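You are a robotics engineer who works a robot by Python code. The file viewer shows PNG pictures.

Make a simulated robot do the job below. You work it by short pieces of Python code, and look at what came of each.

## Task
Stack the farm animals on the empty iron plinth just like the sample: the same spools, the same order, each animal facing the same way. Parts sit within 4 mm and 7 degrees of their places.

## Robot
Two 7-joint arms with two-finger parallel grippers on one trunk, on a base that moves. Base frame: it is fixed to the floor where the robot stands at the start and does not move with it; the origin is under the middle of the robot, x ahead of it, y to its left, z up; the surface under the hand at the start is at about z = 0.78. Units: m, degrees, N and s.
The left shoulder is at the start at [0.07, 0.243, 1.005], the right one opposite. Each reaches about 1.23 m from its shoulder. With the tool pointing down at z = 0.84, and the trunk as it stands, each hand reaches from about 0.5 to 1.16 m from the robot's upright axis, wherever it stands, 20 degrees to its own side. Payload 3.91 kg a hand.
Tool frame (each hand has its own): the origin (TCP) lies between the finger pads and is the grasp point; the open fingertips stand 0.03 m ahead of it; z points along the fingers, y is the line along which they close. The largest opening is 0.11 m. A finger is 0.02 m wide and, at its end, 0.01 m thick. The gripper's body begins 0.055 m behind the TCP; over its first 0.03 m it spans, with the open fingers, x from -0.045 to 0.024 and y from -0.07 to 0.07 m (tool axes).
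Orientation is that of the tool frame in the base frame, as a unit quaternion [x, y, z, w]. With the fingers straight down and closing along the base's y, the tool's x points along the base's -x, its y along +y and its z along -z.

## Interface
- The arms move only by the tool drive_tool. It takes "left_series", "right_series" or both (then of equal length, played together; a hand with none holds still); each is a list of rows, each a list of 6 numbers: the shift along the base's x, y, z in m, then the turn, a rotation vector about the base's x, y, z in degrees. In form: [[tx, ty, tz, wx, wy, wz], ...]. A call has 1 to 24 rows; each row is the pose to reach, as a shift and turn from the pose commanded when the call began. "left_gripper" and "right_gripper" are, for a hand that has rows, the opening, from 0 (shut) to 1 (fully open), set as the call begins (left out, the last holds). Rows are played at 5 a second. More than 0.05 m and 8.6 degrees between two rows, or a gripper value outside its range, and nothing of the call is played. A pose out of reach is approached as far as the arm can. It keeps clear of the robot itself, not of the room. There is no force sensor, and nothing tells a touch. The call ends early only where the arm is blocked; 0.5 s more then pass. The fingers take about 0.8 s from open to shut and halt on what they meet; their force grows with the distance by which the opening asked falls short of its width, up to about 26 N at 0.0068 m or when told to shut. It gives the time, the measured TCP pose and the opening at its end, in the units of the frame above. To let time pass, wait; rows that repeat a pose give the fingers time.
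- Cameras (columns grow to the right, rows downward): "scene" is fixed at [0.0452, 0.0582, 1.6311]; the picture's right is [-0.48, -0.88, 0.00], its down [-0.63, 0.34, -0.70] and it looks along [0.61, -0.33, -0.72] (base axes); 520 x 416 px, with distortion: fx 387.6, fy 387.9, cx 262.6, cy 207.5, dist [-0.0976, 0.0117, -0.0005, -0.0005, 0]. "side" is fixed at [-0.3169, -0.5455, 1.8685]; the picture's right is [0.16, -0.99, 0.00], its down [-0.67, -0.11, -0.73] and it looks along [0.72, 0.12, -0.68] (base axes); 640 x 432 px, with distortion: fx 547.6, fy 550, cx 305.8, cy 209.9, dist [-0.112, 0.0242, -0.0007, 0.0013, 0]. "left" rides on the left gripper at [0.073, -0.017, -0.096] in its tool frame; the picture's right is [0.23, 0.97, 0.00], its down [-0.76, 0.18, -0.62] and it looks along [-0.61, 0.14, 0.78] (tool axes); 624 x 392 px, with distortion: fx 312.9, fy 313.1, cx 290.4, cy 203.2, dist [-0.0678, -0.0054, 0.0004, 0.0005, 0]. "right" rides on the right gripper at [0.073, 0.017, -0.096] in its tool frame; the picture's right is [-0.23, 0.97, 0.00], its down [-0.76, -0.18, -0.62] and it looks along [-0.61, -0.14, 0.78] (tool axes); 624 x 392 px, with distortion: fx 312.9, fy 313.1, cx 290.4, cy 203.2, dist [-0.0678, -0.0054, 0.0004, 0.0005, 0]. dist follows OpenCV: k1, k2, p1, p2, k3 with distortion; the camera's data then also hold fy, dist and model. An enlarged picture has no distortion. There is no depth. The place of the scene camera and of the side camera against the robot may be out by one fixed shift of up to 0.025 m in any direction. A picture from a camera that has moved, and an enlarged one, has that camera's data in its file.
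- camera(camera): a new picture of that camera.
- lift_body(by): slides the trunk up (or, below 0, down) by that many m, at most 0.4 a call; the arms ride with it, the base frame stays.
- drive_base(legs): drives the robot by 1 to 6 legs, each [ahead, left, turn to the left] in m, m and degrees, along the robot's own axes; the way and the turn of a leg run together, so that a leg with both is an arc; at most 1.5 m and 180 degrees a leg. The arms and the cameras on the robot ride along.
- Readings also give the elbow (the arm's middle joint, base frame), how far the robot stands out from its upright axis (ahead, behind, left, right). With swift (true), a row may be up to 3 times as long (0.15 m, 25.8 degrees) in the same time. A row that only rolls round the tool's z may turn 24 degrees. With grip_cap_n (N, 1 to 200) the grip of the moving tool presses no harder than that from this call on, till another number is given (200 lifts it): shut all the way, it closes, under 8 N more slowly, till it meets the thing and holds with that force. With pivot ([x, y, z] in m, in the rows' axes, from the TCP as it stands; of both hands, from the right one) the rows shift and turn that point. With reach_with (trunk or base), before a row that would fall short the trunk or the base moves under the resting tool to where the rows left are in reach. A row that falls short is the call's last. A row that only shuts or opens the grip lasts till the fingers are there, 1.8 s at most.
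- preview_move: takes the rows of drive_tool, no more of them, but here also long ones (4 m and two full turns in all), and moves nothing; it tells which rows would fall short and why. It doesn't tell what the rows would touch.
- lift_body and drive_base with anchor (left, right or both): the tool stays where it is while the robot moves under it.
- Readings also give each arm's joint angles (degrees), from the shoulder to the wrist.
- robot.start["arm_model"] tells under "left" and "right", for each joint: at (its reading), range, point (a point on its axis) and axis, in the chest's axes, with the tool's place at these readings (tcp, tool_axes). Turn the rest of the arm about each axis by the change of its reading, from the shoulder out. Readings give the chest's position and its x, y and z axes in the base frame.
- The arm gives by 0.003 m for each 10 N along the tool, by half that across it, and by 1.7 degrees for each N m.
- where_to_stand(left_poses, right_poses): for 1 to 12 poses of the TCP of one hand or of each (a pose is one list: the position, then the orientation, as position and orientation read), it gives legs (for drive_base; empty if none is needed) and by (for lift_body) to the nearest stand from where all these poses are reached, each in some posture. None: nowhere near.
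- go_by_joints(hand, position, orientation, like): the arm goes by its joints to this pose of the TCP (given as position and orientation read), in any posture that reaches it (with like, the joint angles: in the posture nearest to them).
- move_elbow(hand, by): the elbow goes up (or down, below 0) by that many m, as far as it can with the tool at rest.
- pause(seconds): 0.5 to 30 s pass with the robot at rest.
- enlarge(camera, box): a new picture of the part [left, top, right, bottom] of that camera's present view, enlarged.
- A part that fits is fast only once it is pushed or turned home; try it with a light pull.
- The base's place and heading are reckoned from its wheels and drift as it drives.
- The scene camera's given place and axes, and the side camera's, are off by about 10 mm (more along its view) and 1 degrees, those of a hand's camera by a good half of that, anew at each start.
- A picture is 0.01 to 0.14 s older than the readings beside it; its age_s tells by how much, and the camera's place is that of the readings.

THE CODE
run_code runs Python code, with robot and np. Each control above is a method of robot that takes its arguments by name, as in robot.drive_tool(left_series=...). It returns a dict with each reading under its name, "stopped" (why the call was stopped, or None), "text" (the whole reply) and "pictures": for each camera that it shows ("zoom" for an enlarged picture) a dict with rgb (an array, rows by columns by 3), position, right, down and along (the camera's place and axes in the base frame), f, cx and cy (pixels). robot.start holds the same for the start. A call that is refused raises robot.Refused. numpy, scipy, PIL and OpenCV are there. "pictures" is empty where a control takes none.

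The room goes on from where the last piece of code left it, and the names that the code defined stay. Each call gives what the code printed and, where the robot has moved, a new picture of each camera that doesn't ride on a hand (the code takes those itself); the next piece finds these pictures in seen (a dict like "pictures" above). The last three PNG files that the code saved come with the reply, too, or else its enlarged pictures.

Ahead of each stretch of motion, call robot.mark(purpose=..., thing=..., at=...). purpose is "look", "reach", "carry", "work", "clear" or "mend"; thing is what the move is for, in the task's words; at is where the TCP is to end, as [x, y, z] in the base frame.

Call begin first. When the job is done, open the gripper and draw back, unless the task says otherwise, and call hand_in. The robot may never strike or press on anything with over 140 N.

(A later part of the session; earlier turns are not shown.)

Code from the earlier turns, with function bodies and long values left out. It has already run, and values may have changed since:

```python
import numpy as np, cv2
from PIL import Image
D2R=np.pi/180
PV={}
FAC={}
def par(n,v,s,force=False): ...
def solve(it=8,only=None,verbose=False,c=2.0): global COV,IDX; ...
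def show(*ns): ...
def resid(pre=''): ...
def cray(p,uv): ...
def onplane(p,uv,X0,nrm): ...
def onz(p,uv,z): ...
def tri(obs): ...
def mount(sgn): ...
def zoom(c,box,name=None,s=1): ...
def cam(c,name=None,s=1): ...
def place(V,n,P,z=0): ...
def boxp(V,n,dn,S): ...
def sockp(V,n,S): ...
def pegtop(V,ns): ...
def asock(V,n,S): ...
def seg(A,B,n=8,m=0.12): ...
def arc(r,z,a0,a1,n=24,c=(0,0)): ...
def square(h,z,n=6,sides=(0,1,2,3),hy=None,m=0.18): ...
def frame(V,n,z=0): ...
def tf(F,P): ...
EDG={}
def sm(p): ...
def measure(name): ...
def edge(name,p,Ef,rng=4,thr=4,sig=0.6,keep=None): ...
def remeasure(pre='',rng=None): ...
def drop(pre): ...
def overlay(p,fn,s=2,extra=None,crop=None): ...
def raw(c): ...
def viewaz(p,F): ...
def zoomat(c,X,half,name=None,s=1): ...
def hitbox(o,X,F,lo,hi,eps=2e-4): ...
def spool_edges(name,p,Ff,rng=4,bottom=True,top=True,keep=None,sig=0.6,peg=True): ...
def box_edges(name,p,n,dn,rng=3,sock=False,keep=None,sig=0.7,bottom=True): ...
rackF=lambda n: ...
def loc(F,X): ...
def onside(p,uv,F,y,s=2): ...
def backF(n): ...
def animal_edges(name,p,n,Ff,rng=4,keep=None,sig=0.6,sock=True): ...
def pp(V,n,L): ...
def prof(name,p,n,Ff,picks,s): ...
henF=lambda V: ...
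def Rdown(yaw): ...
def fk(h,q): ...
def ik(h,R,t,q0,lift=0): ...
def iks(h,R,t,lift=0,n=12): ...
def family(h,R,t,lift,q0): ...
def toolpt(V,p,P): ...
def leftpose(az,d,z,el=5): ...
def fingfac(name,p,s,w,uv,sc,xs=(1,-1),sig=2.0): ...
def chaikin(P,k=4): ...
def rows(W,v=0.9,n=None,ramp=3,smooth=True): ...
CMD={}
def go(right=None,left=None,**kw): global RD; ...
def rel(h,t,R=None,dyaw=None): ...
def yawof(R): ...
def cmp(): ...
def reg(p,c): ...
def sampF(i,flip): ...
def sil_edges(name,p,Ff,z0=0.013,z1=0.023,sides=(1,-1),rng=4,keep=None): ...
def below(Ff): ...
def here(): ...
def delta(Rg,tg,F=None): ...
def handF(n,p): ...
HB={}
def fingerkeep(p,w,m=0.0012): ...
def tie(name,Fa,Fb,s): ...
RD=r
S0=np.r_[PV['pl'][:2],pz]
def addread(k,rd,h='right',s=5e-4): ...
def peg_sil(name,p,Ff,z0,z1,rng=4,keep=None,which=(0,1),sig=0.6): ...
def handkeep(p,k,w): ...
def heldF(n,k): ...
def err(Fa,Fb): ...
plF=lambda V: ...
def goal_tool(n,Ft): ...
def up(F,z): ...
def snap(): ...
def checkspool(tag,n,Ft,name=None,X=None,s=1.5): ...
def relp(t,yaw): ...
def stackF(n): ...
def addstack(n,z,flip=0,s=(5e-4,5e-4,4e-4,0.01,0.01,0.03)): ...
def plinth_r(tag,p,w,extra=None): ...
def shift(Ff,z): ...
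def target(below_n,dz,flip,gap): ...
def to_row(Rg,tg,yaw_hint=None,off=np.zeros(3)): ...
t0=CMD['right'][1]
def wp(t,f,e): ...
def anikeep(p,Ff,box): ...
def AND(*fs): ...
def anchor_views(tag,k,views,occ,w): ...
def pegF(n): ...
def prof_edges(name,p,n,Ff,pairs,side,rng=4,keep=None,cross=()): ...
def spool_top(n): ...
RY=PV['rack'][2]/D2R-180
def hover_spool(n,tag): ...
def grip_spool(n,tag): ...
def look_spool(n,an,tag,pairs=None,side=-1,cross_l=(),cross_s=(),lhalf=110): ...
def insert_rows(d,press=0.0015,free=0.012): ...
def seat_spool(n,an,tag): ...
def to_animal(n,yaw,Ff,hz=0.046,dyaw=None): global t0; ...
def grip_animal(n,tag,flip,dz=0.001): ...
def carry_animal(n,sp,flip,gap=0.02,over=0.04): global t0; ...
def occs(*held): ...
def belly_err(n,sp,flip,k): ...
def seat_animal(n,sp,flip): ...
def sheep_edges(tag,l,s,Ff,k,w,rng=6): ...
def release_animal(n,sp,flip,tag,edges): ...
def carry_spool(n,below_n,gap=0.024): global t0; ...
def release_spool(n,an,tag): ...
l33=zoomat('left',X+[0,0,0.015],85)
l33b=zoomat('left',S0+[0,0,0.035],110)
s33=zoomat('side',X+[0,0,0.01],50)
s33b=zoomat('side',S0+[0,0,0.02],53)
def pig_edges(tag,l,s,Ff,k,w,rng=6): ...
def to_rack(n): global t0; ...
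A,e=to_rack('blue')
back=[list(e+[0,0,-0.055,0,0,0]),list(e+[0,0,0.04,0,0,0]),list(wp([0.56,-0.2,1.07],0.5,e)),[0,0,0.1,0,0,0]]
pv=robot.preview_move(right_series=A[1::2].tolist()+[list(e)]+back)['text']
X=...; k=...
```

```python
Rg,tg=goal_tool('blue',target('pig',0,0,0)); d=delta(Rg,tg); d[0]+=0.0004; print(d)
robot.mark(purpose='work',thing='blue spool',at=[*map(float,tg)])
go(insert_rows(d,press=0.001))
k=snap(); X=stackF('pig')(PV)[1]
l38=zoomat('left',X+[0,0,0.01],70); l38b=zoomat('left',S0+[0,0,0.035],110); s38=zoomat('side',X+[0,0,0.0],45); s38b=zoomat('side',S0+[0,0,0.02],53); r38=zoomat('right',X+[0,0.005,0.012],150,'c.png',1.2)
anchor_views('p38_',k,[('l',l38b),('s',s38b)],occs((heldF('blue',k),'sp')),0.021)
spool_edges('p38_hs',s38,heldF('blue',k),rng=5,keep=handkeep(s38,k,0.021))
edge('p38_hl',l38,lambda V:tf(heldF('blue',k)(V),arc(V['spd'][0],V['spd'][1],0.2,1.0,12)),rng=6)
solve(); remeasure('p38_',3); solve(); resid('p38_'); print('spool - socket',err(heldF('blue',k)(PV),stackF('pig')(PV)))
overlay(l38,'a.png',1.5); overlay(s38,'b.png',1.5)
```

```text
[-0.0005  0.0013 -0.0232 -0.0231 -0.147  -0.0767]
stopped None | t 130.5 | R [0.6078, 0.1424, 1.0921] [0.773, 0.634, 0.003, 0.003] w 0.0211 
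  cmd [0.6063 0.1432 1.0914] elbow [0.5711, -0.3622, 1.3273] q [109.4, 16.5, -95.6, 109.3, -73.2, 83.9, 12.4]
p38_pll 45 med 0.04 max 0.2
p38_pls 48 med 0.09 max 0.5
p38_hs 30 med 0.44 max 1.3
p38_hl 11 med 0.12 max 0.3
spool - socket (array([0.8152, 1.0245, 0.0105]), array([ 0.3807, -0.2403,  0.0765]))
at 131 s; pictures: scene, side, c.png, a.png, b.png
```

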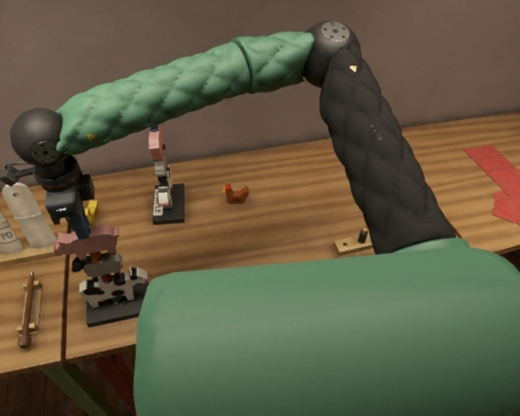

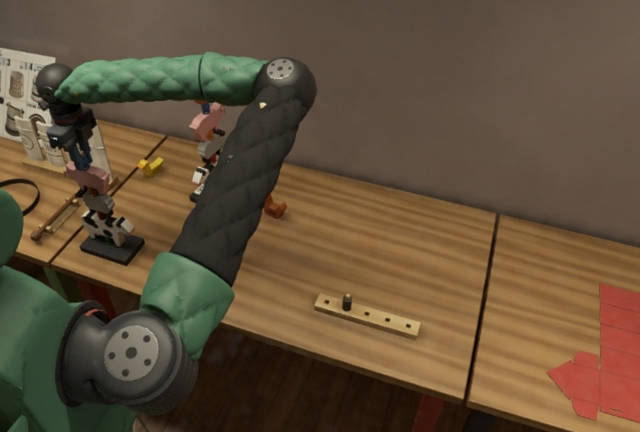

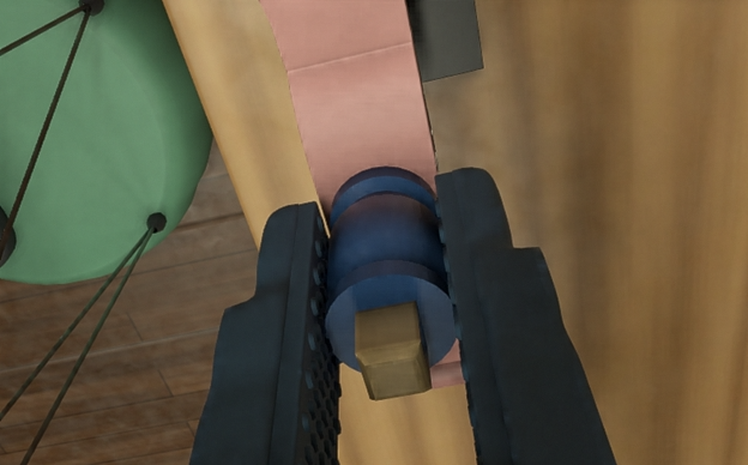

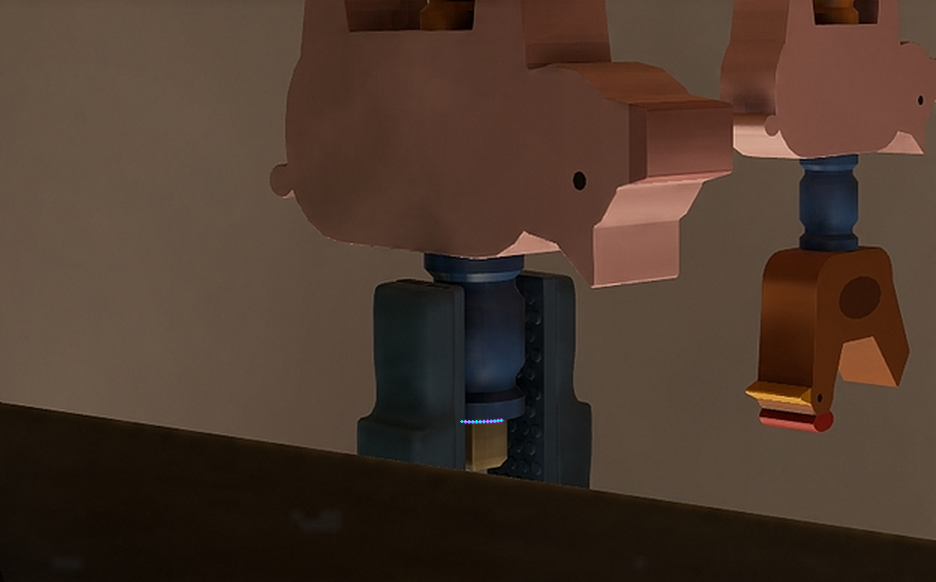

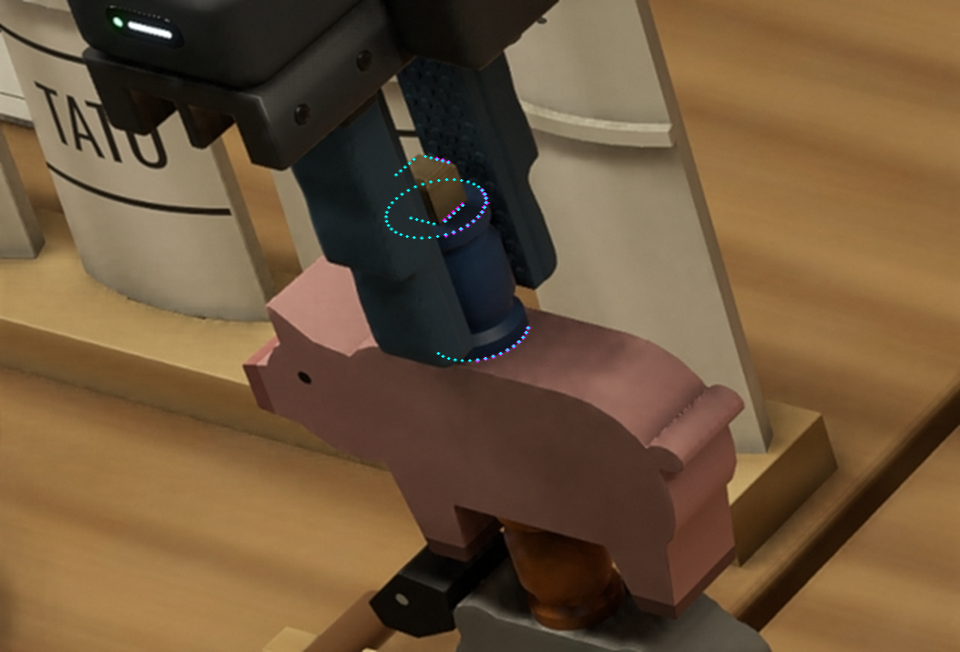

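```python
drop('p38_h')
release_spool('blue','pig','p39_')
hy=PV['hen'][2]/D2R; print('hen',PV['hen'][:2],hy)
t0=CMD['right'][1]; y0=yawof(CMD['right'][0]); dy=(hy-360)-y0; print(y0,dy)
hp=np.r_[PV['hen'][:2],PV['zt'][0]+0.038]
def wy(t,a): return np.r_[np.array(t)-t0,0,0,a]
W=[wy(t0+[0,0,0.04],0),wy(t0+[0,0,0.07],0),wy([0.615,0.02,t0[2]+0.07],-35),wy([0.67,-0.17,1.08],-110),wy([hp[0]-0.02,hp[1]-0.01,0.95],dy+8),wy(hp+[0,0,0.065],dy)]
B=rows(W,v=0.98); print(len(B)); 
print(robot.preview_move(right_series=B[1::2].tolist()+[list(wy(hp,dy)),list(wy(hp+[0,0,0.1],dy)),list(wy([0.67,-0.17,1.12],-100)),list(wy(t0+[0,0,0.1],0))])['text'])
```

```text
stopped None | t 131.1 | R [0.6062, 0.1419, 1.0907] [0.773, 0.634, 0.002, 0.003] w 0.046 
  cmd [0.6063 0.1432 1.0914] elbow [0.5711, -0.3622, 1.3273] q [109.3, 16.5, -95.6, 109.4, -73.2, 83.9, 12.4]
p39_pll 45 med 0.07 max 0.3
p39_plr 19 med 0.18 max 0.7
p39_pls 48 med 0.09 max 0.5
p39_r 62 med 0.31 max 1.3
p39_lp 16 med 1.02 max 2.6
p39_ls 8 med 1.44 max 1.6
p39_s 51 med 0.21 max 5.3
s_blue [ 0.76  0.88  0.28 -2.    2.64 -5.15] +- [ 0.18  0.17  0.18  1.75  1.9  13.81]
s_pig [ 0.13  1.43  0.19 -2.26  4.94 -0.91] +- [0.15 0.15 0.16 1.37 2.22 1.93]
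hen [ 0.805  -0.2668] 64.56209423383892
-101.50653424299455 -193.93137152316652
27
every row is in reach
at 131 s; pictures: scene, side, b.png, c.png
```

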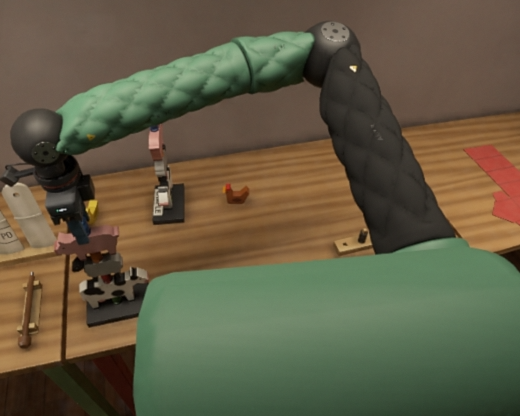

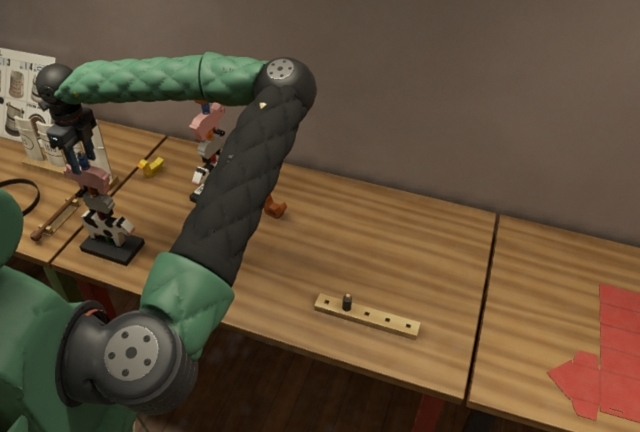

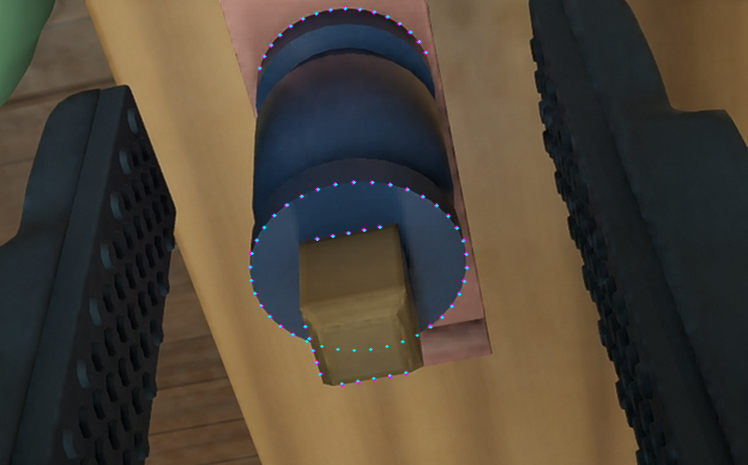

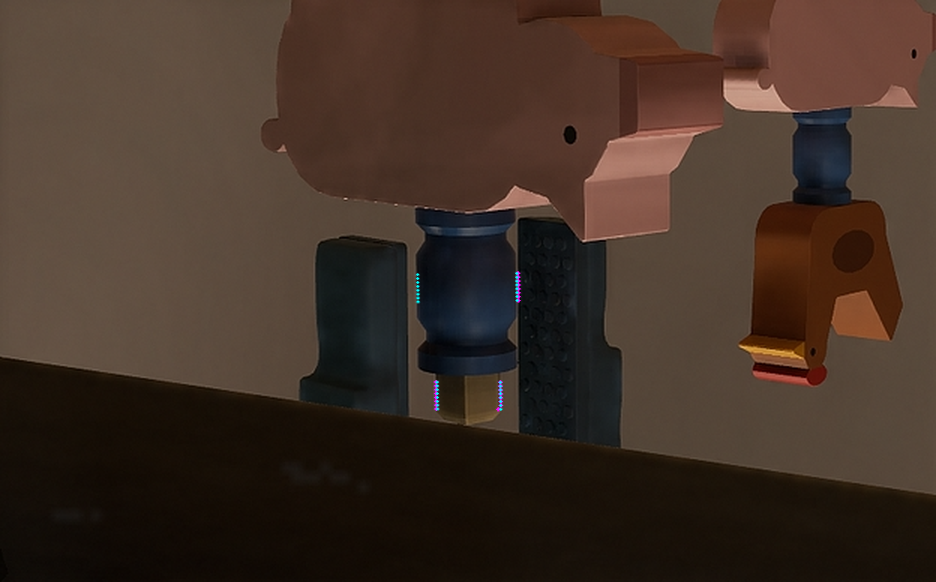

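```python
drop('p39_ls')
A1=np.array([[0,0,0.012,0,0,0],[0,0,0.036,0,0,0],[0,-0.003,0.058,0,0,-3],[0,-0.012,0.068,0,0,-10]],float)
s=A1[-1]
W=[wy([0.612,0.03,t0[2]+0.065],-45),wy([0.66,-0.17,1.08],-112),wy([hp[0]-0.025,hp[1]-0.01,0.95],dy+22),wy(hp+[0,0,0.065],dy)]
A2=rows([w-s for w in W],v=0.99,ramp=2.5); print(len(A2)); P=A2[:,:3]+s[:3]+t0; print(np.c_[P,A2[:,5]][::3])
assert len(A2)<=24
go(A1)
pv=robot.preview_move(right_series=A2.tolist())['text']; print(pv)
robot.mark(purpose='reach',thing='hen',at=[*map(float,hp)])
if pv.startswith('every'):
    go(A2); k=snap()
    r40=zoomat('right',henF(PV)[1]+[0,0,0.04],130)
    HP=[q[4:] for q in PV if q.startswith('hen_')]
    overlay(r40,'a.png',2,extra=np.concatenate([tf(henF(PV),pp(PV,'hen',[(q,1),(q,-1)])) for q in HP]))
```

```text
24
[[   0.6068    0.1217    1.1591   -3.2845]
 [   0.6117    0.055     1.1549  -26.2759]
 [   0.6242   -0.0176    1.1368  -50.9096]
 [   0.6415   -0.0906    1.1098  -75.5432]
 [   0.6678   -0.1561    1.0748 -100.1769]
 [   0.7063   -0.2101    1.03   -124.8106]
 [   0.754    -0.2519    0.976  -149.4442]
 [   0.7936   -0.2708    0.9126 -174.0779]]
stopped None | t 132.4 | R [0.6081, 0.1301, 1.1603] [0.828, 0.561, 0.001, 0.003] w 0.046 
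  cmd [0.6063 0.1312 1.1594] elbow [0.5518, -0.3687, 1.3688] q [113.9, 17.8, -93.5, 107.8, -67.8, 87.0, 20.4]
every row is in reach
stopped None | t 138.1 | R [0.8058, -0.2677, 0.883] [-0.536, 0.845, 0.003, -0.002] w 0.046 
  cmd [ 0.805  -0.2668  0.8825] elbow [0.4705, -0.5932, 1.2691] q [108.9, 43.5, -125.1, 98.6, -78.5, 66.7, 163.7]
at 138 s; pictures: scene, side, a.png
```

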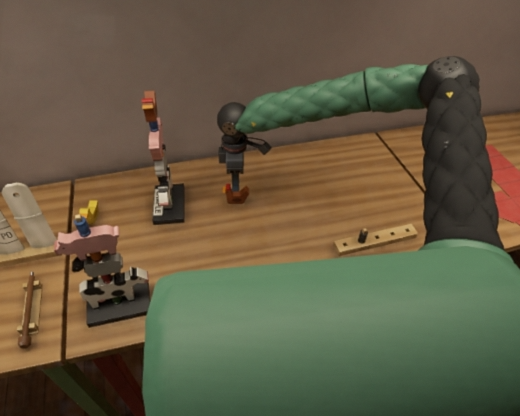

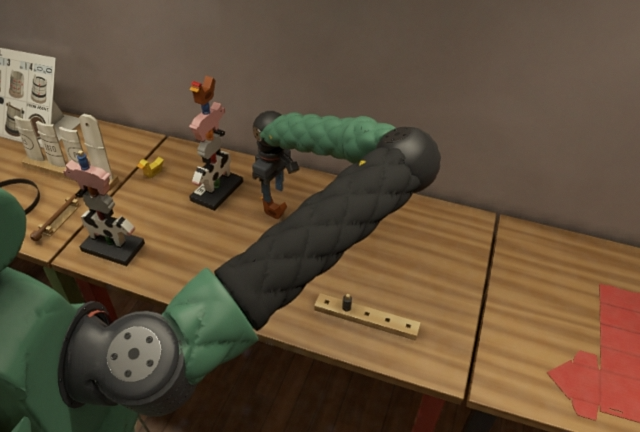

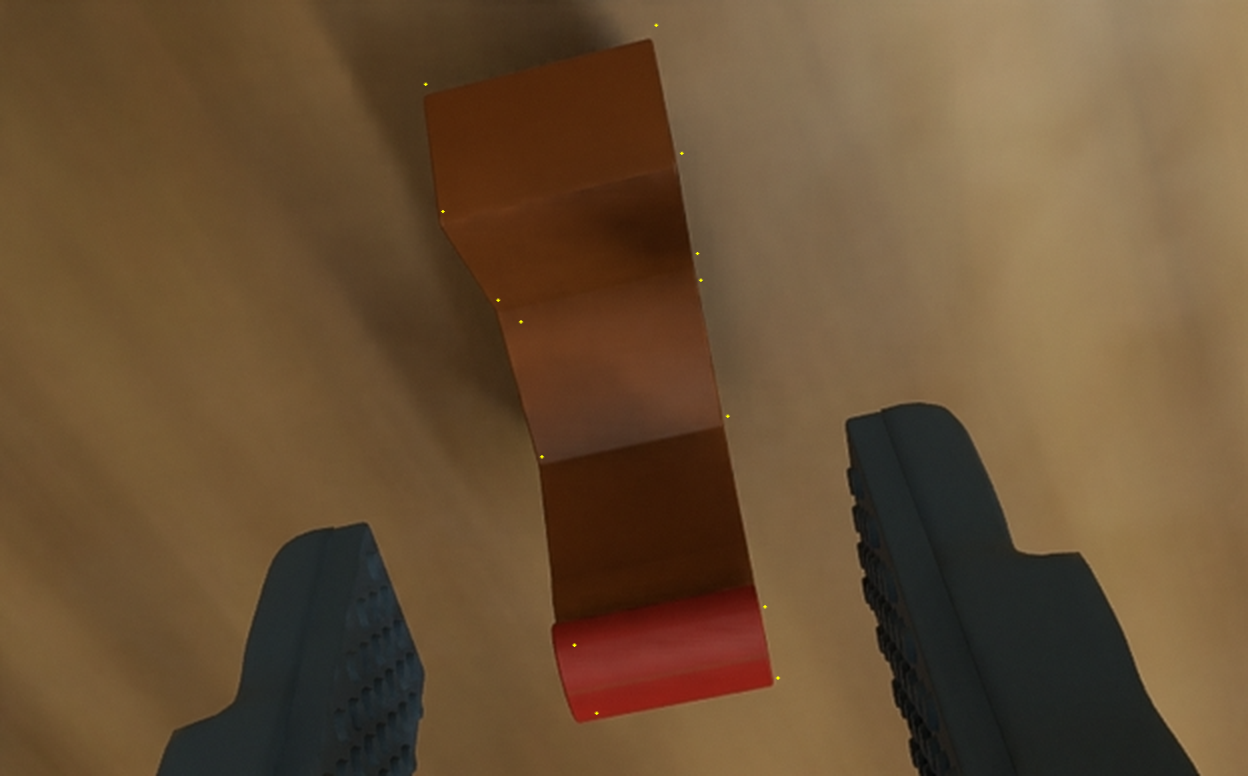

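```python
prof('hen_r40',r40,'hen',henF,[('tip',-1,(423,96)),('tip',1,(653,39)),('tt',-1,(441,224)),('tt',1,(676,168)),('sr',-1,(497,311)),('sr',1,(694,266)),('sf',-1,(540,465)),('sf',1,(723,426))],2)
solve(4,c=1e3); solve(); resid('hen_'); show('hen','hent','hen_tip','hen_tt','hen_sr','hen_sf')
print('hen in tool',loc(here(),henF(PV)[1])*1000,PV['hen'][2]/D2R,yawof(here()[0]))
d=delta(Rdown(PV['hen'][2]/D2R),henF(PV)[1]+[0,0,0.038]); print(d)
if np.abs(d[:2]).max()<0.004:
    go(rows([d*[1,1,0.4,1,1,1],d],n=5))
    go([[0]*6],right_gripper=0.0)
    k=snap(); HB['hen']=np.diag([-1.,1,-1]); par('h_hen',[0,0,0.038,0,0,0],[0.003]*3+[2*D2R]*3)
    r41=zoomat('right',henF(PV)[1]+here()[0][:,0]*0.015+[0,0,0.04],190)
    overlay(r41,'a.png',2,extra=np.concatenate([tf(heldF('hen',k)(PV),pp(PV,'hen',[(q,1),(q,-1)])) for q in HP]))
```

```text
hen_s1 18 med 0.32 max 1.4
hen_h3 12 med 0.21 max 1.2
hen_s6 24 med 0.32 max 1.7
hen_e3 20 med 0.34 max 1.5
hen_l1c 16 med 0.18 max 0.8
hen_r40 16 med 0.30 max 0.7
hen [ 804.98 -266.74 1126.03] +- [0.22 0.23 2.82]
hent [23.64] +- [0.11]
hen_tip [-39.68  42.95] +- [0.22 0.22]
hen_tt [-30.97  55.65] +- [0.21 0.18]
hen_sr [-12.53  33.86] +- [0.23 0.21]
hen_sf [ 8.42 33.84] +- [0.23 0.21]
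hen in tool [[ -0.3687   0.1087 103.2492]] 64.5165640826102 64.71972275533471
[-0.001   0.0007 -0.0652 -0.1648 -0.5657 -0.2036]
stopped None | t 139.6 | R [0.8033, -0.2654, 0.8174] [-0.532, 0.847, -0.001, 0.0] w 0.046 
  cmd [ 0.804  -0.2661  0.8173] elbow [0.4796, -0.5844, 1.24] q [104.4, 42.1, -126.5, 97.4, -82.2, 62.1, 165.8]
stopped None | t 140.1 | R [0.8033, -0.2652, 0.817] [-0.531, 0.847, -0.001, -0.001] w 0.0239 
  cmd [ 0.804  -0.2661  0.8173] elbow [0.485, -0.5841, 1.2383] q [104.3, 42.1, -126.5, 97.4, -82.2, 62.2, 165.8]
at 140 s; pictures: scene, side, a.png
```

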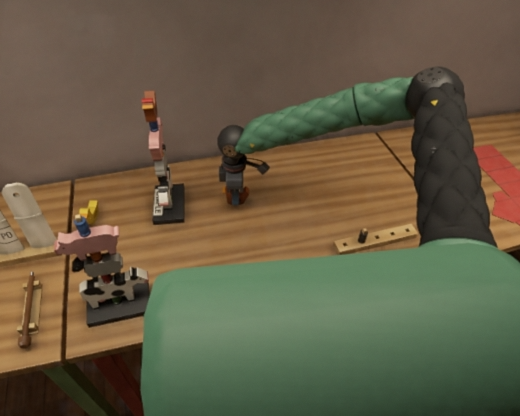

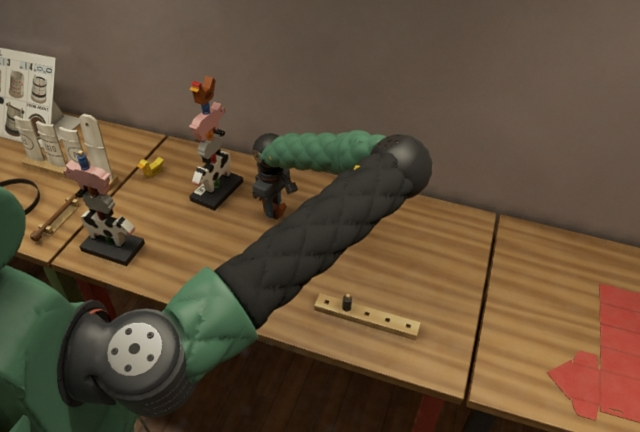

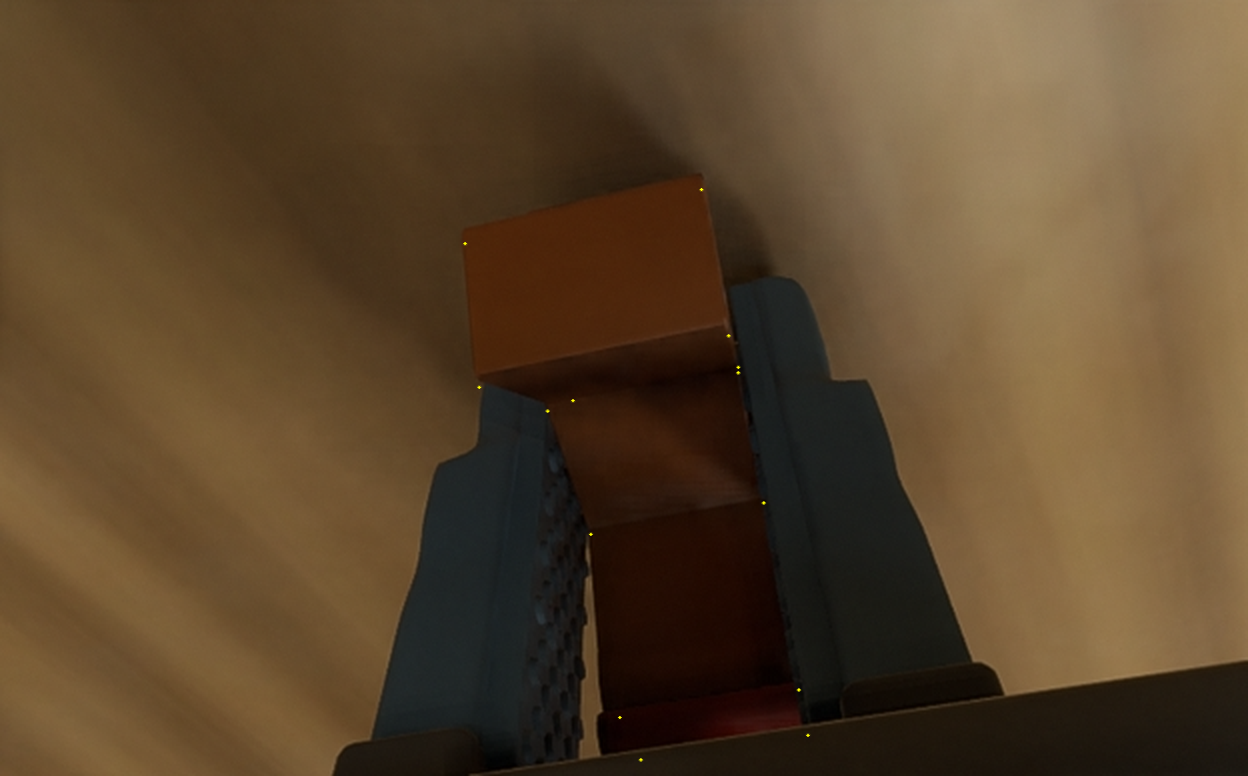

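```python
prof('p41_r',r41,'hen',heldF('hen',k),[('tip',-1,(462,230)),('tip',1,(702,172)),('tt',-1,(476,377)),('tt',1,(727,323)),('sr',-1,(546,403)),('sf',-1,(589,527)),('sf',1,(763,496))],2)
tie('then',heldF('hen',k),henF,[7e-4,7e-4,3e-4,0.005,0.005,0.01]); solve(4,c=1e3); solve(); resid('p41'); show('h_hen'); print(err(heldF('hen',k)(PV),henF(PV)))
Rg,tg=goal_tool('hen',target('blue',0,1,0.020)); t0=CMD['right'][1]; print(tg,yawof(Rg))
tot=(yawof(Rg)-yawof(CMD['right'][0]))%360; print(tot)
W1=[wy(t0+[0,0,0.04],0),wy(t0+[-0.01,0,0.10],8),wy([0.745,-0.245,0.985],45)]
A1=rows(W1,v=0.95,ramp=2.5); print(len(A1))
robot.mark(purpose='carry',thing='hen',at=[float(tg[0]),float(tg[1]),float(tg[2]-0.02)])
s=A1[-1]
print(robot.preview_move(right_series=A1.tolist()+[list(wy([0.66,-0.17,1.12],90)),list(wy([0.612,0.03,1.185],160)),list(wy(tg,tot))])['text'])
go(A1)
e=to_row(Rg,tg); t0=CMD['right'][1]; print(e)
A2=np.r_[rows([wp([0.665,-0.18,1.11],0.3,e),wp([0.612,0.02,tg[2]+0.035],0.78,e),wp([tg[0],tg[1]-0.02,tg[2]+0.028],0.98,e),wp(tg+[0,0,0.018],1,e)],v=0.99,ramp=2.5),[e+[0,0,0.006,0,0,0],e]]
print(len(A2)); print((A2-e)[-8:])
pv=robot.preview_move(right_series=A2[-24:].tolist())['text']; print(pv)
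if pv.startswith('every') and len(A2)<=24:
    go(A2); k=snap(); X=pegF('blue')(PV)[1]
    l42=zoomat('left',X+[0,0,-0.005],70); l42b=zoomat('left',S0+[0,0,0.035],110)
    r42=zoomat('right',heldF('hen',k)(PV)[1]+[0,0.012,0.04],300,'a.png',2)
    s42=zoomat('side',X+[0,0,0.015],45,'b.png',2); s42b=zoomat('side',S0+[0,0,0.02],53)
    c42=zoomat('scene',X+[0,0,0.015],43,'c.png',2); c42b=zoomat('scene',S0,50)
```

```text
p41_r 14 med 0.20 max 1.4
h_hen [ 1.21  0.09 37.72 -1.85 -4.05 -0.23] +- [0.39 0.24 0.65 4.33 4.07 3.86]
(array([-1.346 ,  0.2867, -0.0523]), array([-0.0963, -0.0975, -0.2842]))
[0.6064 0.1408 1.1486] -101.506754376538
194.1347405286992
9
every row is in reach
stopped None | t 142.3 | R [0.7446, -0.245, 0.9847] [0.815, -0.579, 0.002, 0.0] w 0.0238 
  cmd [ 0.745 -0.245  0.985] elbow [0.427, -0.6226, 1.3076] q [115.8, 47.4, -120.9, 108.6, -77.2, 74.0, 125.6]
[ -0.1386   0.3858   0.1636  -0.4721  -0.4178 149.1333]
22
[[  0.0091  -0.1204   0.0275   0.1069   0.0946 -33.7675]
 [  0.0052  -0.0955   0.0311   0.0812   0.0718 -25.6432]
 [  0.0027  -0.0691   0.0314   0.0555   0.0491 -17.5188]
 [  0.0012  -0.0411   0.029    0.0297   0.0263  -9.3945]
 [  0.0002  -0.0165   0.025    0.0092   0.0081  -2.895 ]
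 [  0.       0.       0.018    0.       0.       0.    ]
 [  0.       0.       0.006    0.       0.       0.    ]
 [  0.       0.       0.       0.       0.       0.    ]]
every row is in reach
stopped None | t 147.6 | R [0.6072, 0.1406, 1.1492] [0.774, 0.633, 0.003, -0.003] w 0.0238 
  cmd [0.6064 0.1408 1.1486] elbow [0.5574, -0.3669, 1.3591] q [112.6, 16.9, -93.2, 107.5, -68.8, 86.3, 10.9]
at 148 s; pictures: scene, side, a.png, b.png, c.png
```

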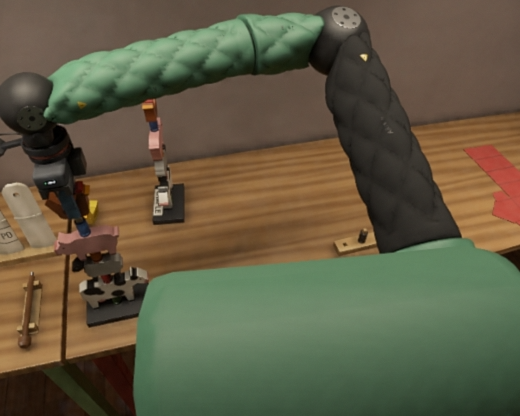

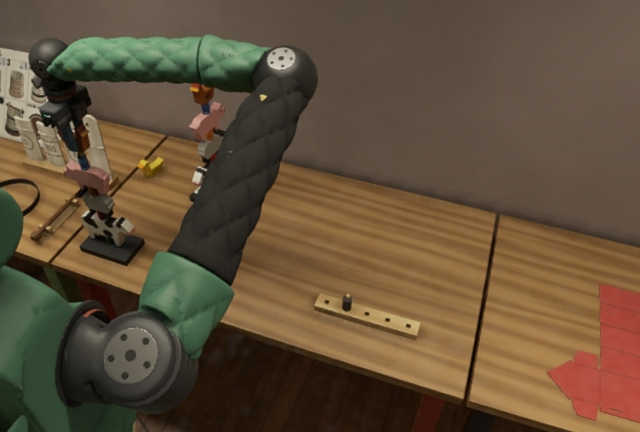

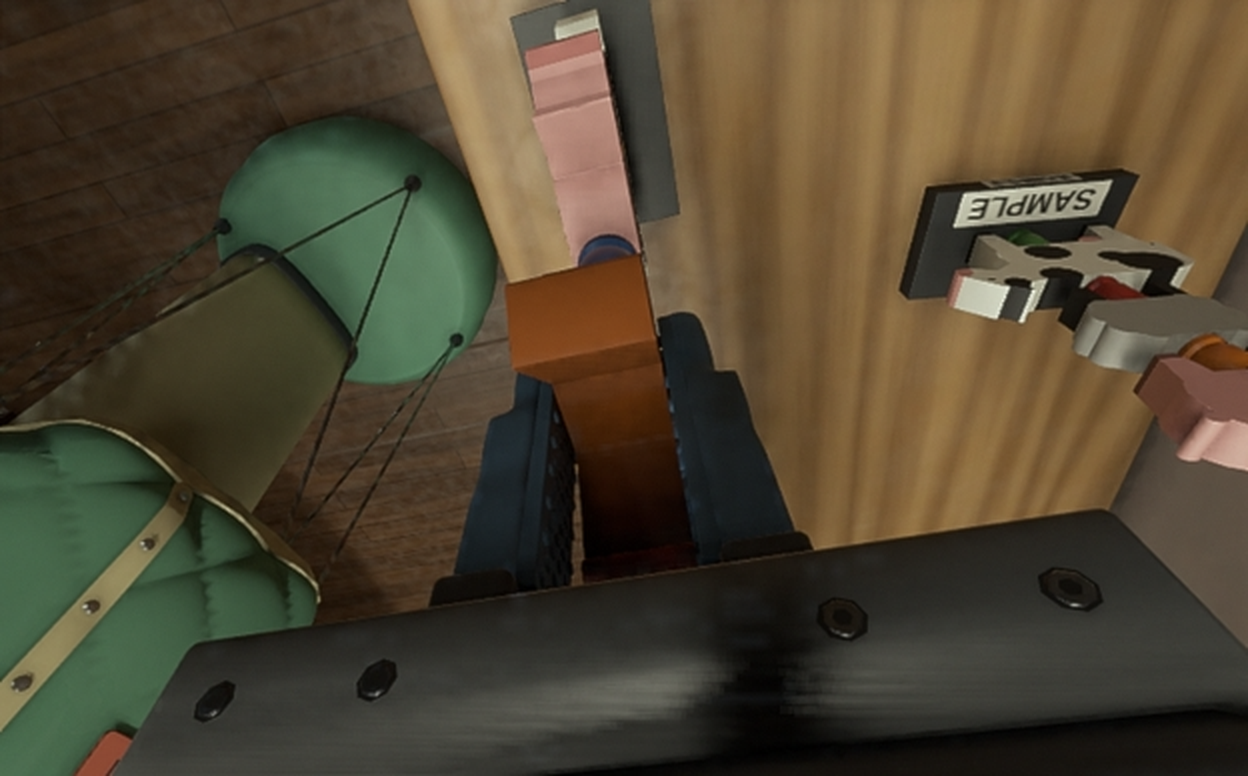

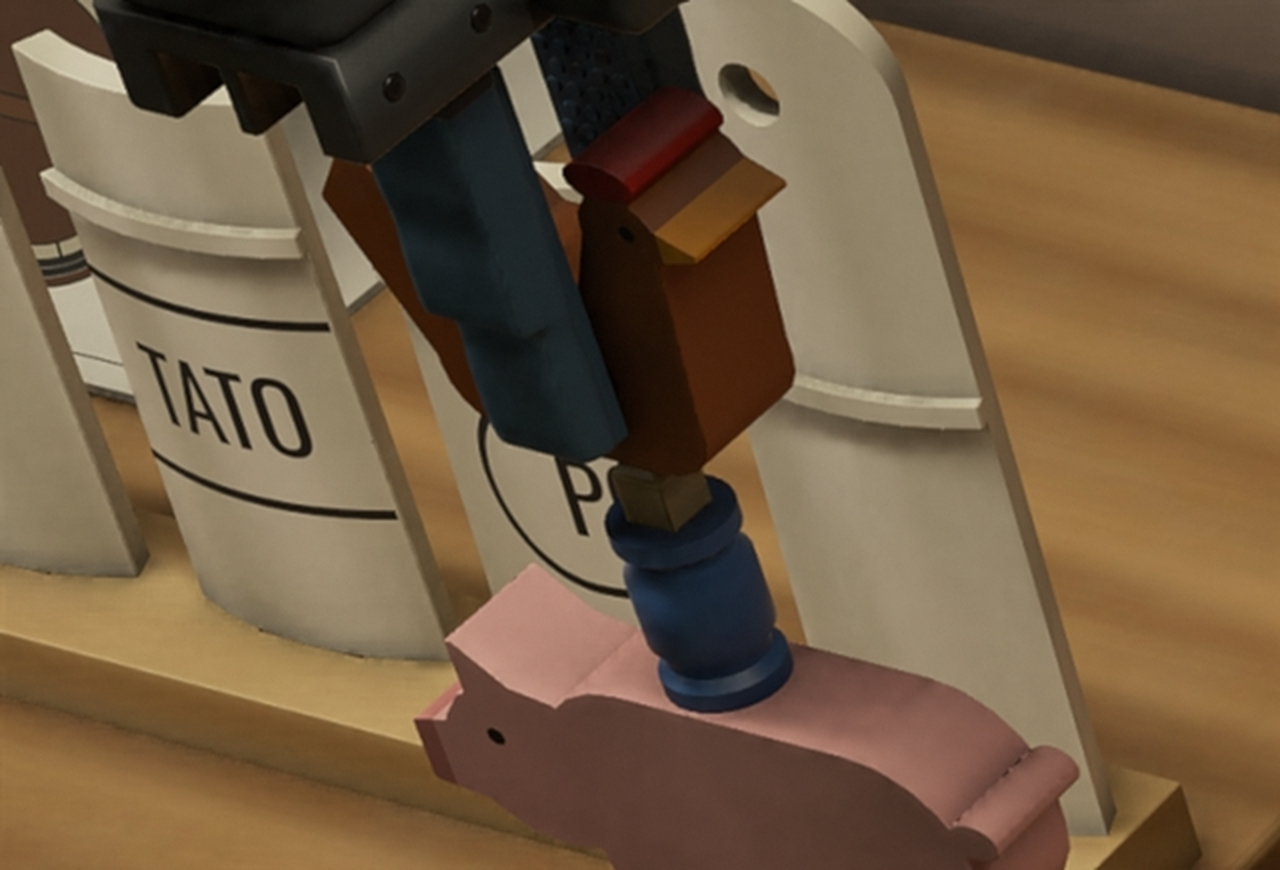

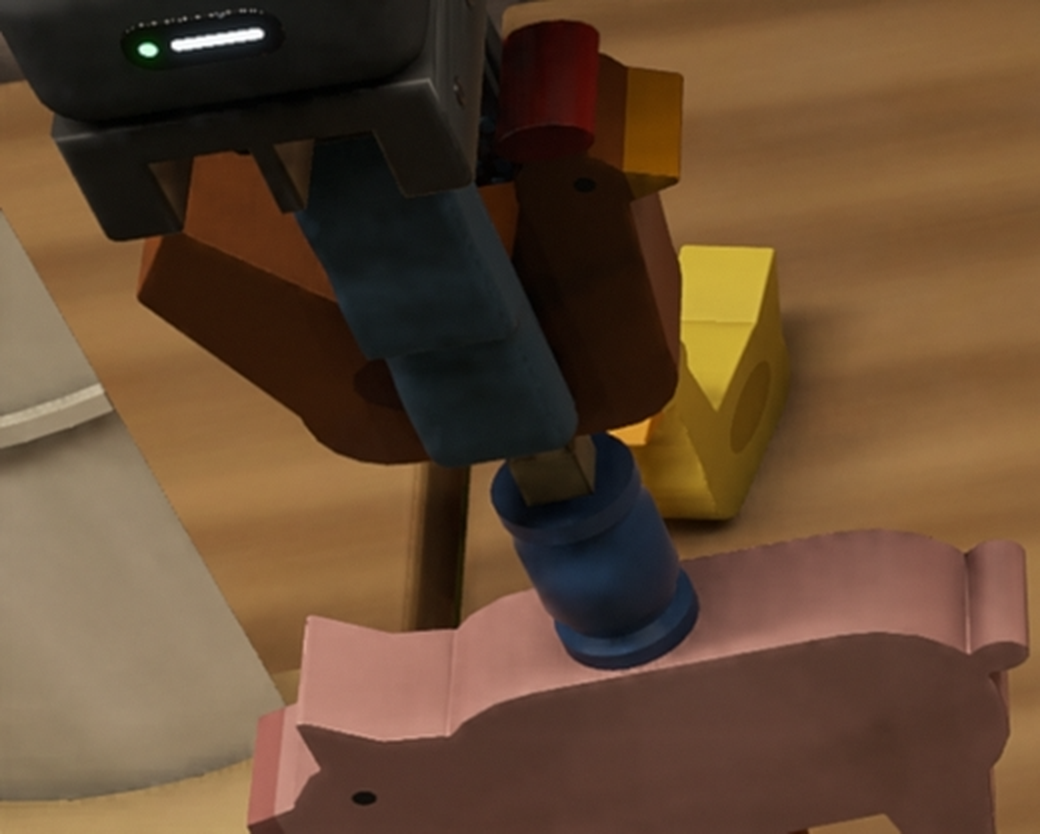

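```python
old=PV['s_blue'].copy()
for n_ in ('p39_r','p39_lp','p39_s'): EDG.pop(n_,None); FAC.pop(n_,None)
anchor_views('p42_',k,[('l',l42b),('r',r42),('s',s42b),('c',c42b)],occs((heldF('hen',k),'hen')),0.0237)
PV['s_blue'][:]=old
prof('p42_hs',s42,'hen',heldF('hen',k),[('eye',-1,(627,233)),('bk',-1,(697,261)),('bk',1,(787,183)),('tip',-1,(322,196))],2)
prof('p42_hc',c42,'hen',heldF('hen',k),[('eye',-1,(584,185)),('bk',-1,(679,179)),('bk',1,(683,73)),('tip',-1,(137,296)),('tt',-1,(183,232))],2)
prof('p42_hr',r42,'hen',heldF('hen',k),[('tip',-1,(506,285)),('tip',1,(642,252)),('tt',-1,(513,370)),('tt',1,(657,339))],2)
r42a=zoomat('right',stackF('blue')(PV)[1]+[0,0.02,0.01],90)
for nm,p in (('s',s42),('c',c42)): spool_edges('p42_sp'+nm,p,stackF('blue'),rng=5,keep=AND(handkeep(p,k,0.0237),anikeep(p,heldF('hen',k),([-.028,-.013,0],[.028,.013,.04]))))
spool_edges('p42_spr',r42a,stackF('blue'),rng=8,top=False,keep=anikeep(r42a,heldF('hen',k),([-.041,-.013,0.02],[.04,.013,.045])),sig=1)
sil_edges('p42_ls',l42,stackF('blue'),0.015,0.021); peg_sil('p42_pg',l42,stackF('blue'),0.038,0.044)
solve(4,c=1e3,only=['n_right%d'%k]); solve(); remeasure('p42_',3); solve(); resid('p42_'); print(old*1000); show('s_blue','h_hen')
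belly_err('hen','blue',1,k)
overlay(l42,'a.png',1.5); overlay(c42,'b.png',1.5); overlay(r42a,'c.png',1.2)
```

```text
p42_pll 44 med 0.06 max 0.2
p42_plr 22 med 0.12 max 0.5
p42_pls 48 med 0.09 max 0.5
p42_plc 27 med 0.10 max 0.4
p42_hs 8 med 0.25 max 0.6
p42_hc 10 med 0.64 max 6.2
p42_hr 8 med 0.44 max 1.1
p42_sps 46 med 0.40 max 1.3
p42_spc 49 med 0.18 max 1.7
p42_ls 16 med 0.24 max 0.6
p42_pg 16 med 0.31 max 0.4
[ 0.5735  1.0232  0.3648 -0.0875  4.507  -5.8695]
s_blue [ 0.39  1.2   0.45  0.02  3.93 -4.86] +- [ 0.12  0.15  0.15  2.21  2.1  18.95]
h_hen [ 1.13  0.12 37.89 -0.21 -3.02 -1.46] +- [0.33 0.22 0.61 4.01 3.3  2.97]
belly - spool top (array([ 0.633 ,  0.203 , 19.7407]), array([ 0.5279, -0.179 ,  0.0852]))
at 148 s; pictures: a.png, b.png, c.png
```

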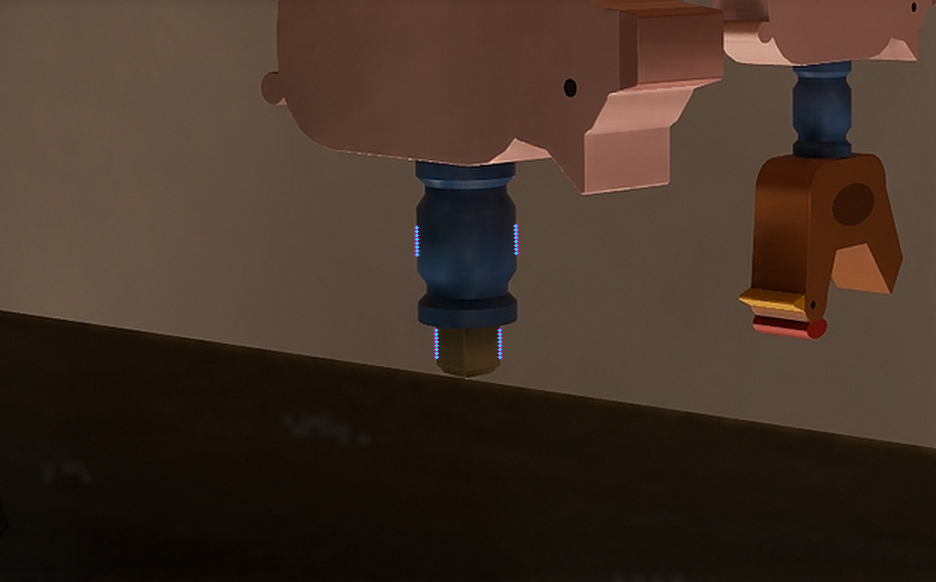

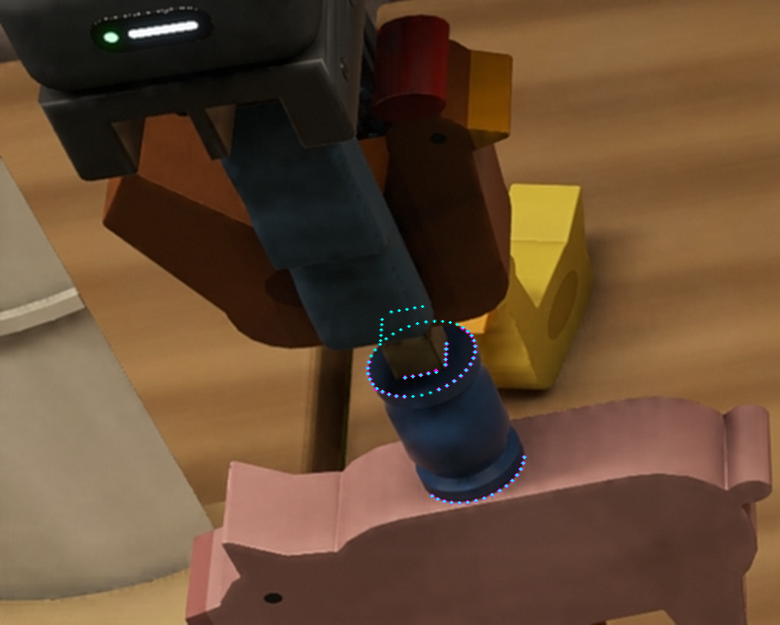

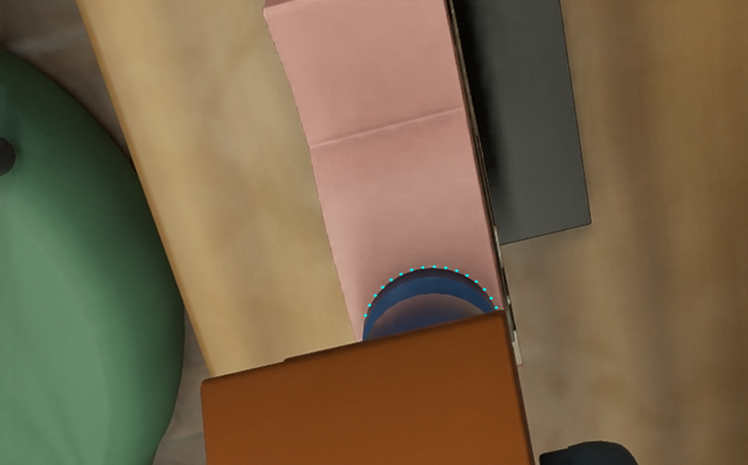

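```python
Rg,tg=goal_tool('hen',target('blue',0,1,0)); d=delta(Rg,tg); d[0]+=0.00015; d[3:]*=0.6; print(d)
robot.mark(purpose='work',thing='hen',at=[*map(float,tg)])
go(insert_rows(d,press=0.0012))
k=snap(); X=pegF('blue')(PV)[1]
l43=zoomat('left',X+[0,0,-0.01],70,'a.png',1.5); s43=zoomat('side',X+[0,0,0.0],45); s43b=zoomat('side',S0+[0,0,0.02],53)
overlay(s43,'b.png',2,extra=np.concatenate([tf((X@np.eye(3)*0+target('blue',0,1,0)[0],X),pp(PV,'hen',[(q,-1)])) for q in HP]))
```

```text
[-0.0004 -0.     -0.0197 -0.1847  0.0789  0.116 ]
stopped None | t 149.0 | R [0.6067, 0.1406, 1.1295] [0.774, 0.633, -0.003, 0.0] w 0.0238 
  cmd [0.606  0.1408 1.1277] elbow [0.5601, -0.3613, 1.3557] q [112.2, 16.7, -94.7, 108.1, -69.4, 85.2, 11.1]
at 149 s; pictures: scene, side, a.png, b.png
```

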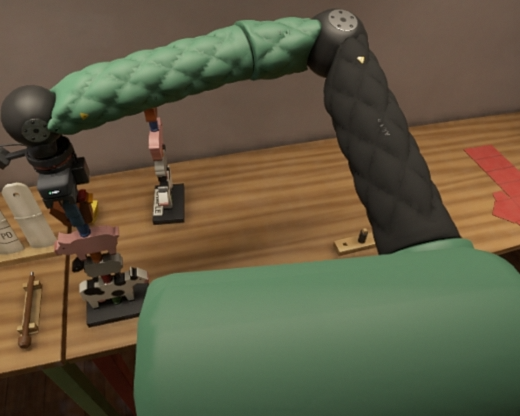

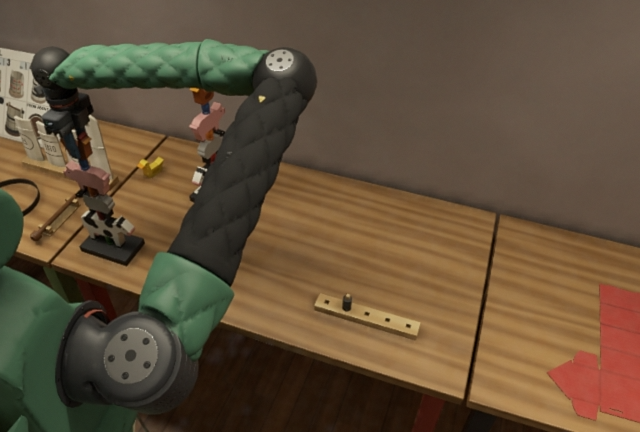

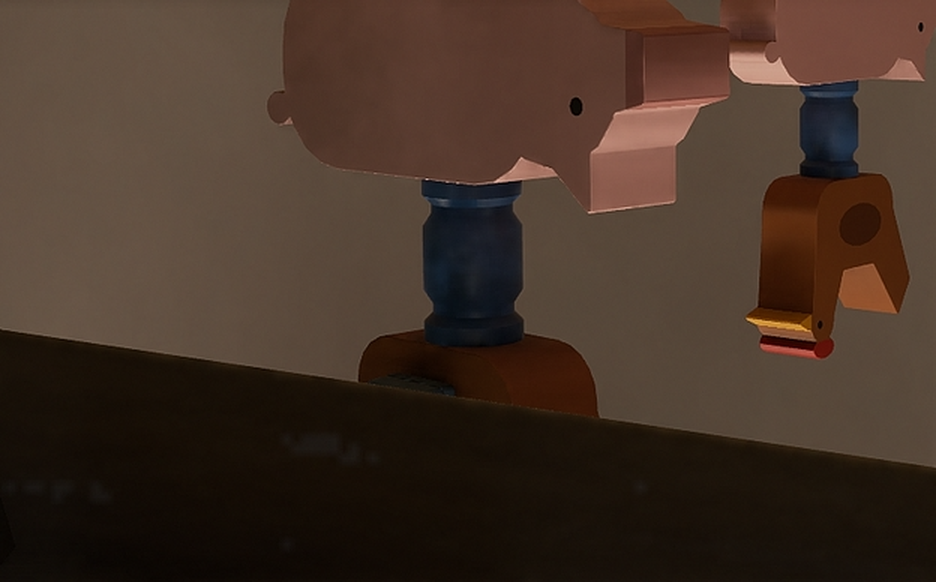

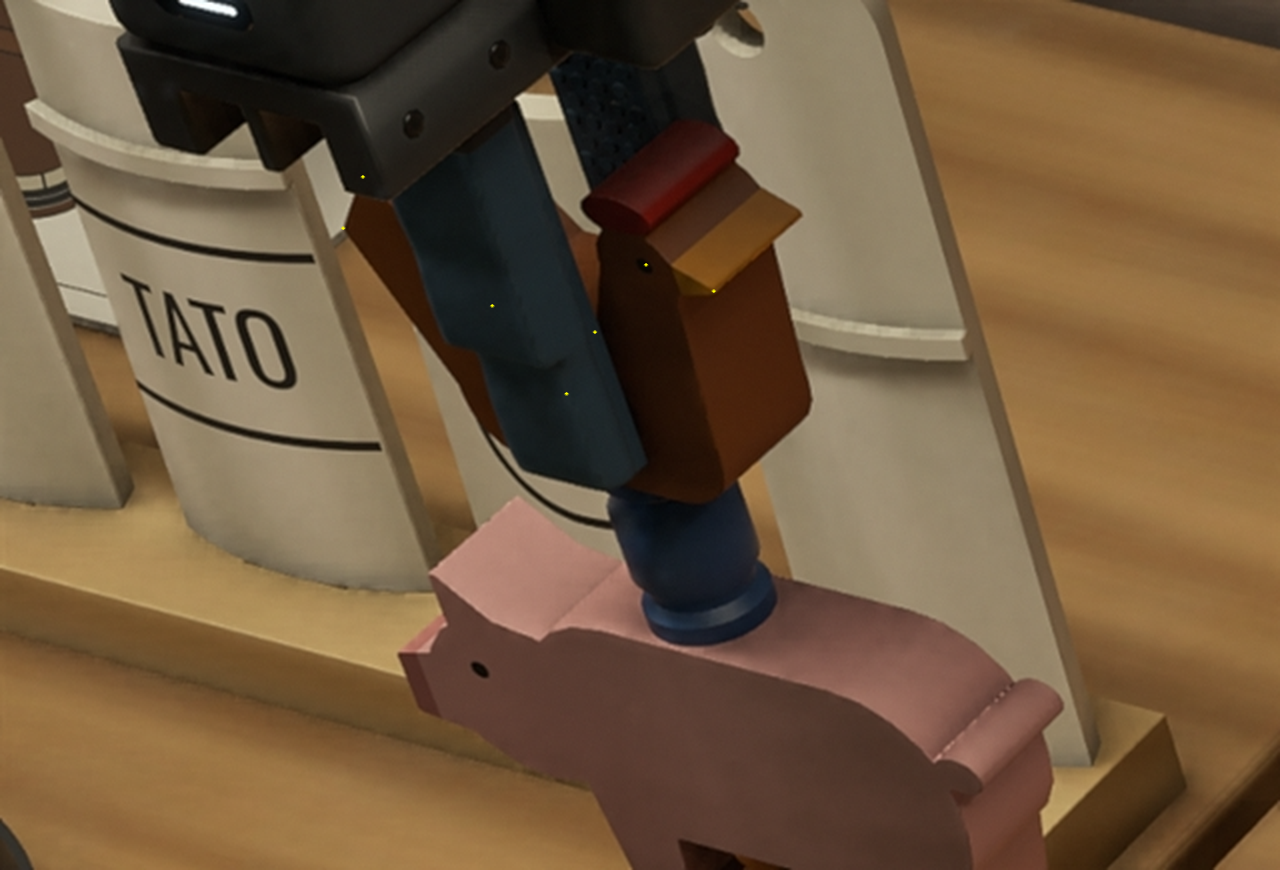

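```python
robot.mark(purpose='clear',thing='hen',at=[0.55,-0.27,1.15])
go([[0]*6],right_gripper=0.6)
t0=CMD['right'][1]
A=rows([wy(t0+[0,0,0.05],0),wy(t0+[0,0,0.085],0),wy([0.59,0.0,t0[2]+0.085],0),wy([0.55,-0.27,1.15],0)],v=0.8,ramp=4); print(A[:6,:3])
pv=robot.preview_move(right_series=A.tolist())['text']; print(pv)
if pv.startswith('every'): go(A)
k=snap()
fs=zoom('side',[20,120,260,280],'a.png',2)
fc=zoom('scene',[20,170,200,340],'b.png',2)
fl=zoomat('left',S0+[0,0,0.15],210); Image.fromarray(fl['rgb'][::-1,::-1]).resize((1248,776),Image.LANCZOS).save('c.png')
```

```text
stopped None | t 150.0 | R [0.606, 0.1406, 1.1278] [0.775, 0.633, 0.002, -0.001] w 0.066 
  cmd [0.606  0.1408 1.1277] elbow [0.5602, -0.3619, 1.3534] q [112.1, 16.9, -94.7, 108.3, -69.7, 84.9, 11.3]
[[ 0.      0.      0.0095]
 [ 0.      0.      0.0285]
 [ 0.      0.      0.0571]
 [-0.0024 -0.0214  0.0815]
 [-0.0067 -0.059   0.0849]
 [-0.0112 -0.0968  0.0841]]
every row is in reach
stopped None | t 153.8 | R [0.5497, -0.271, 1.1503] [0.775, 0.633, 0.002, -0.001] w 0.066 
  cmd [ 0.55 -0.27  1.15] elbow [0.3171, -0.7124, 1.264] q [114.5, 64.0, -93.3, 129.7, -69.9, 97.1, -11.7]
at 154 s; pictures: scene, side, a.png, b.png, c.png
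```

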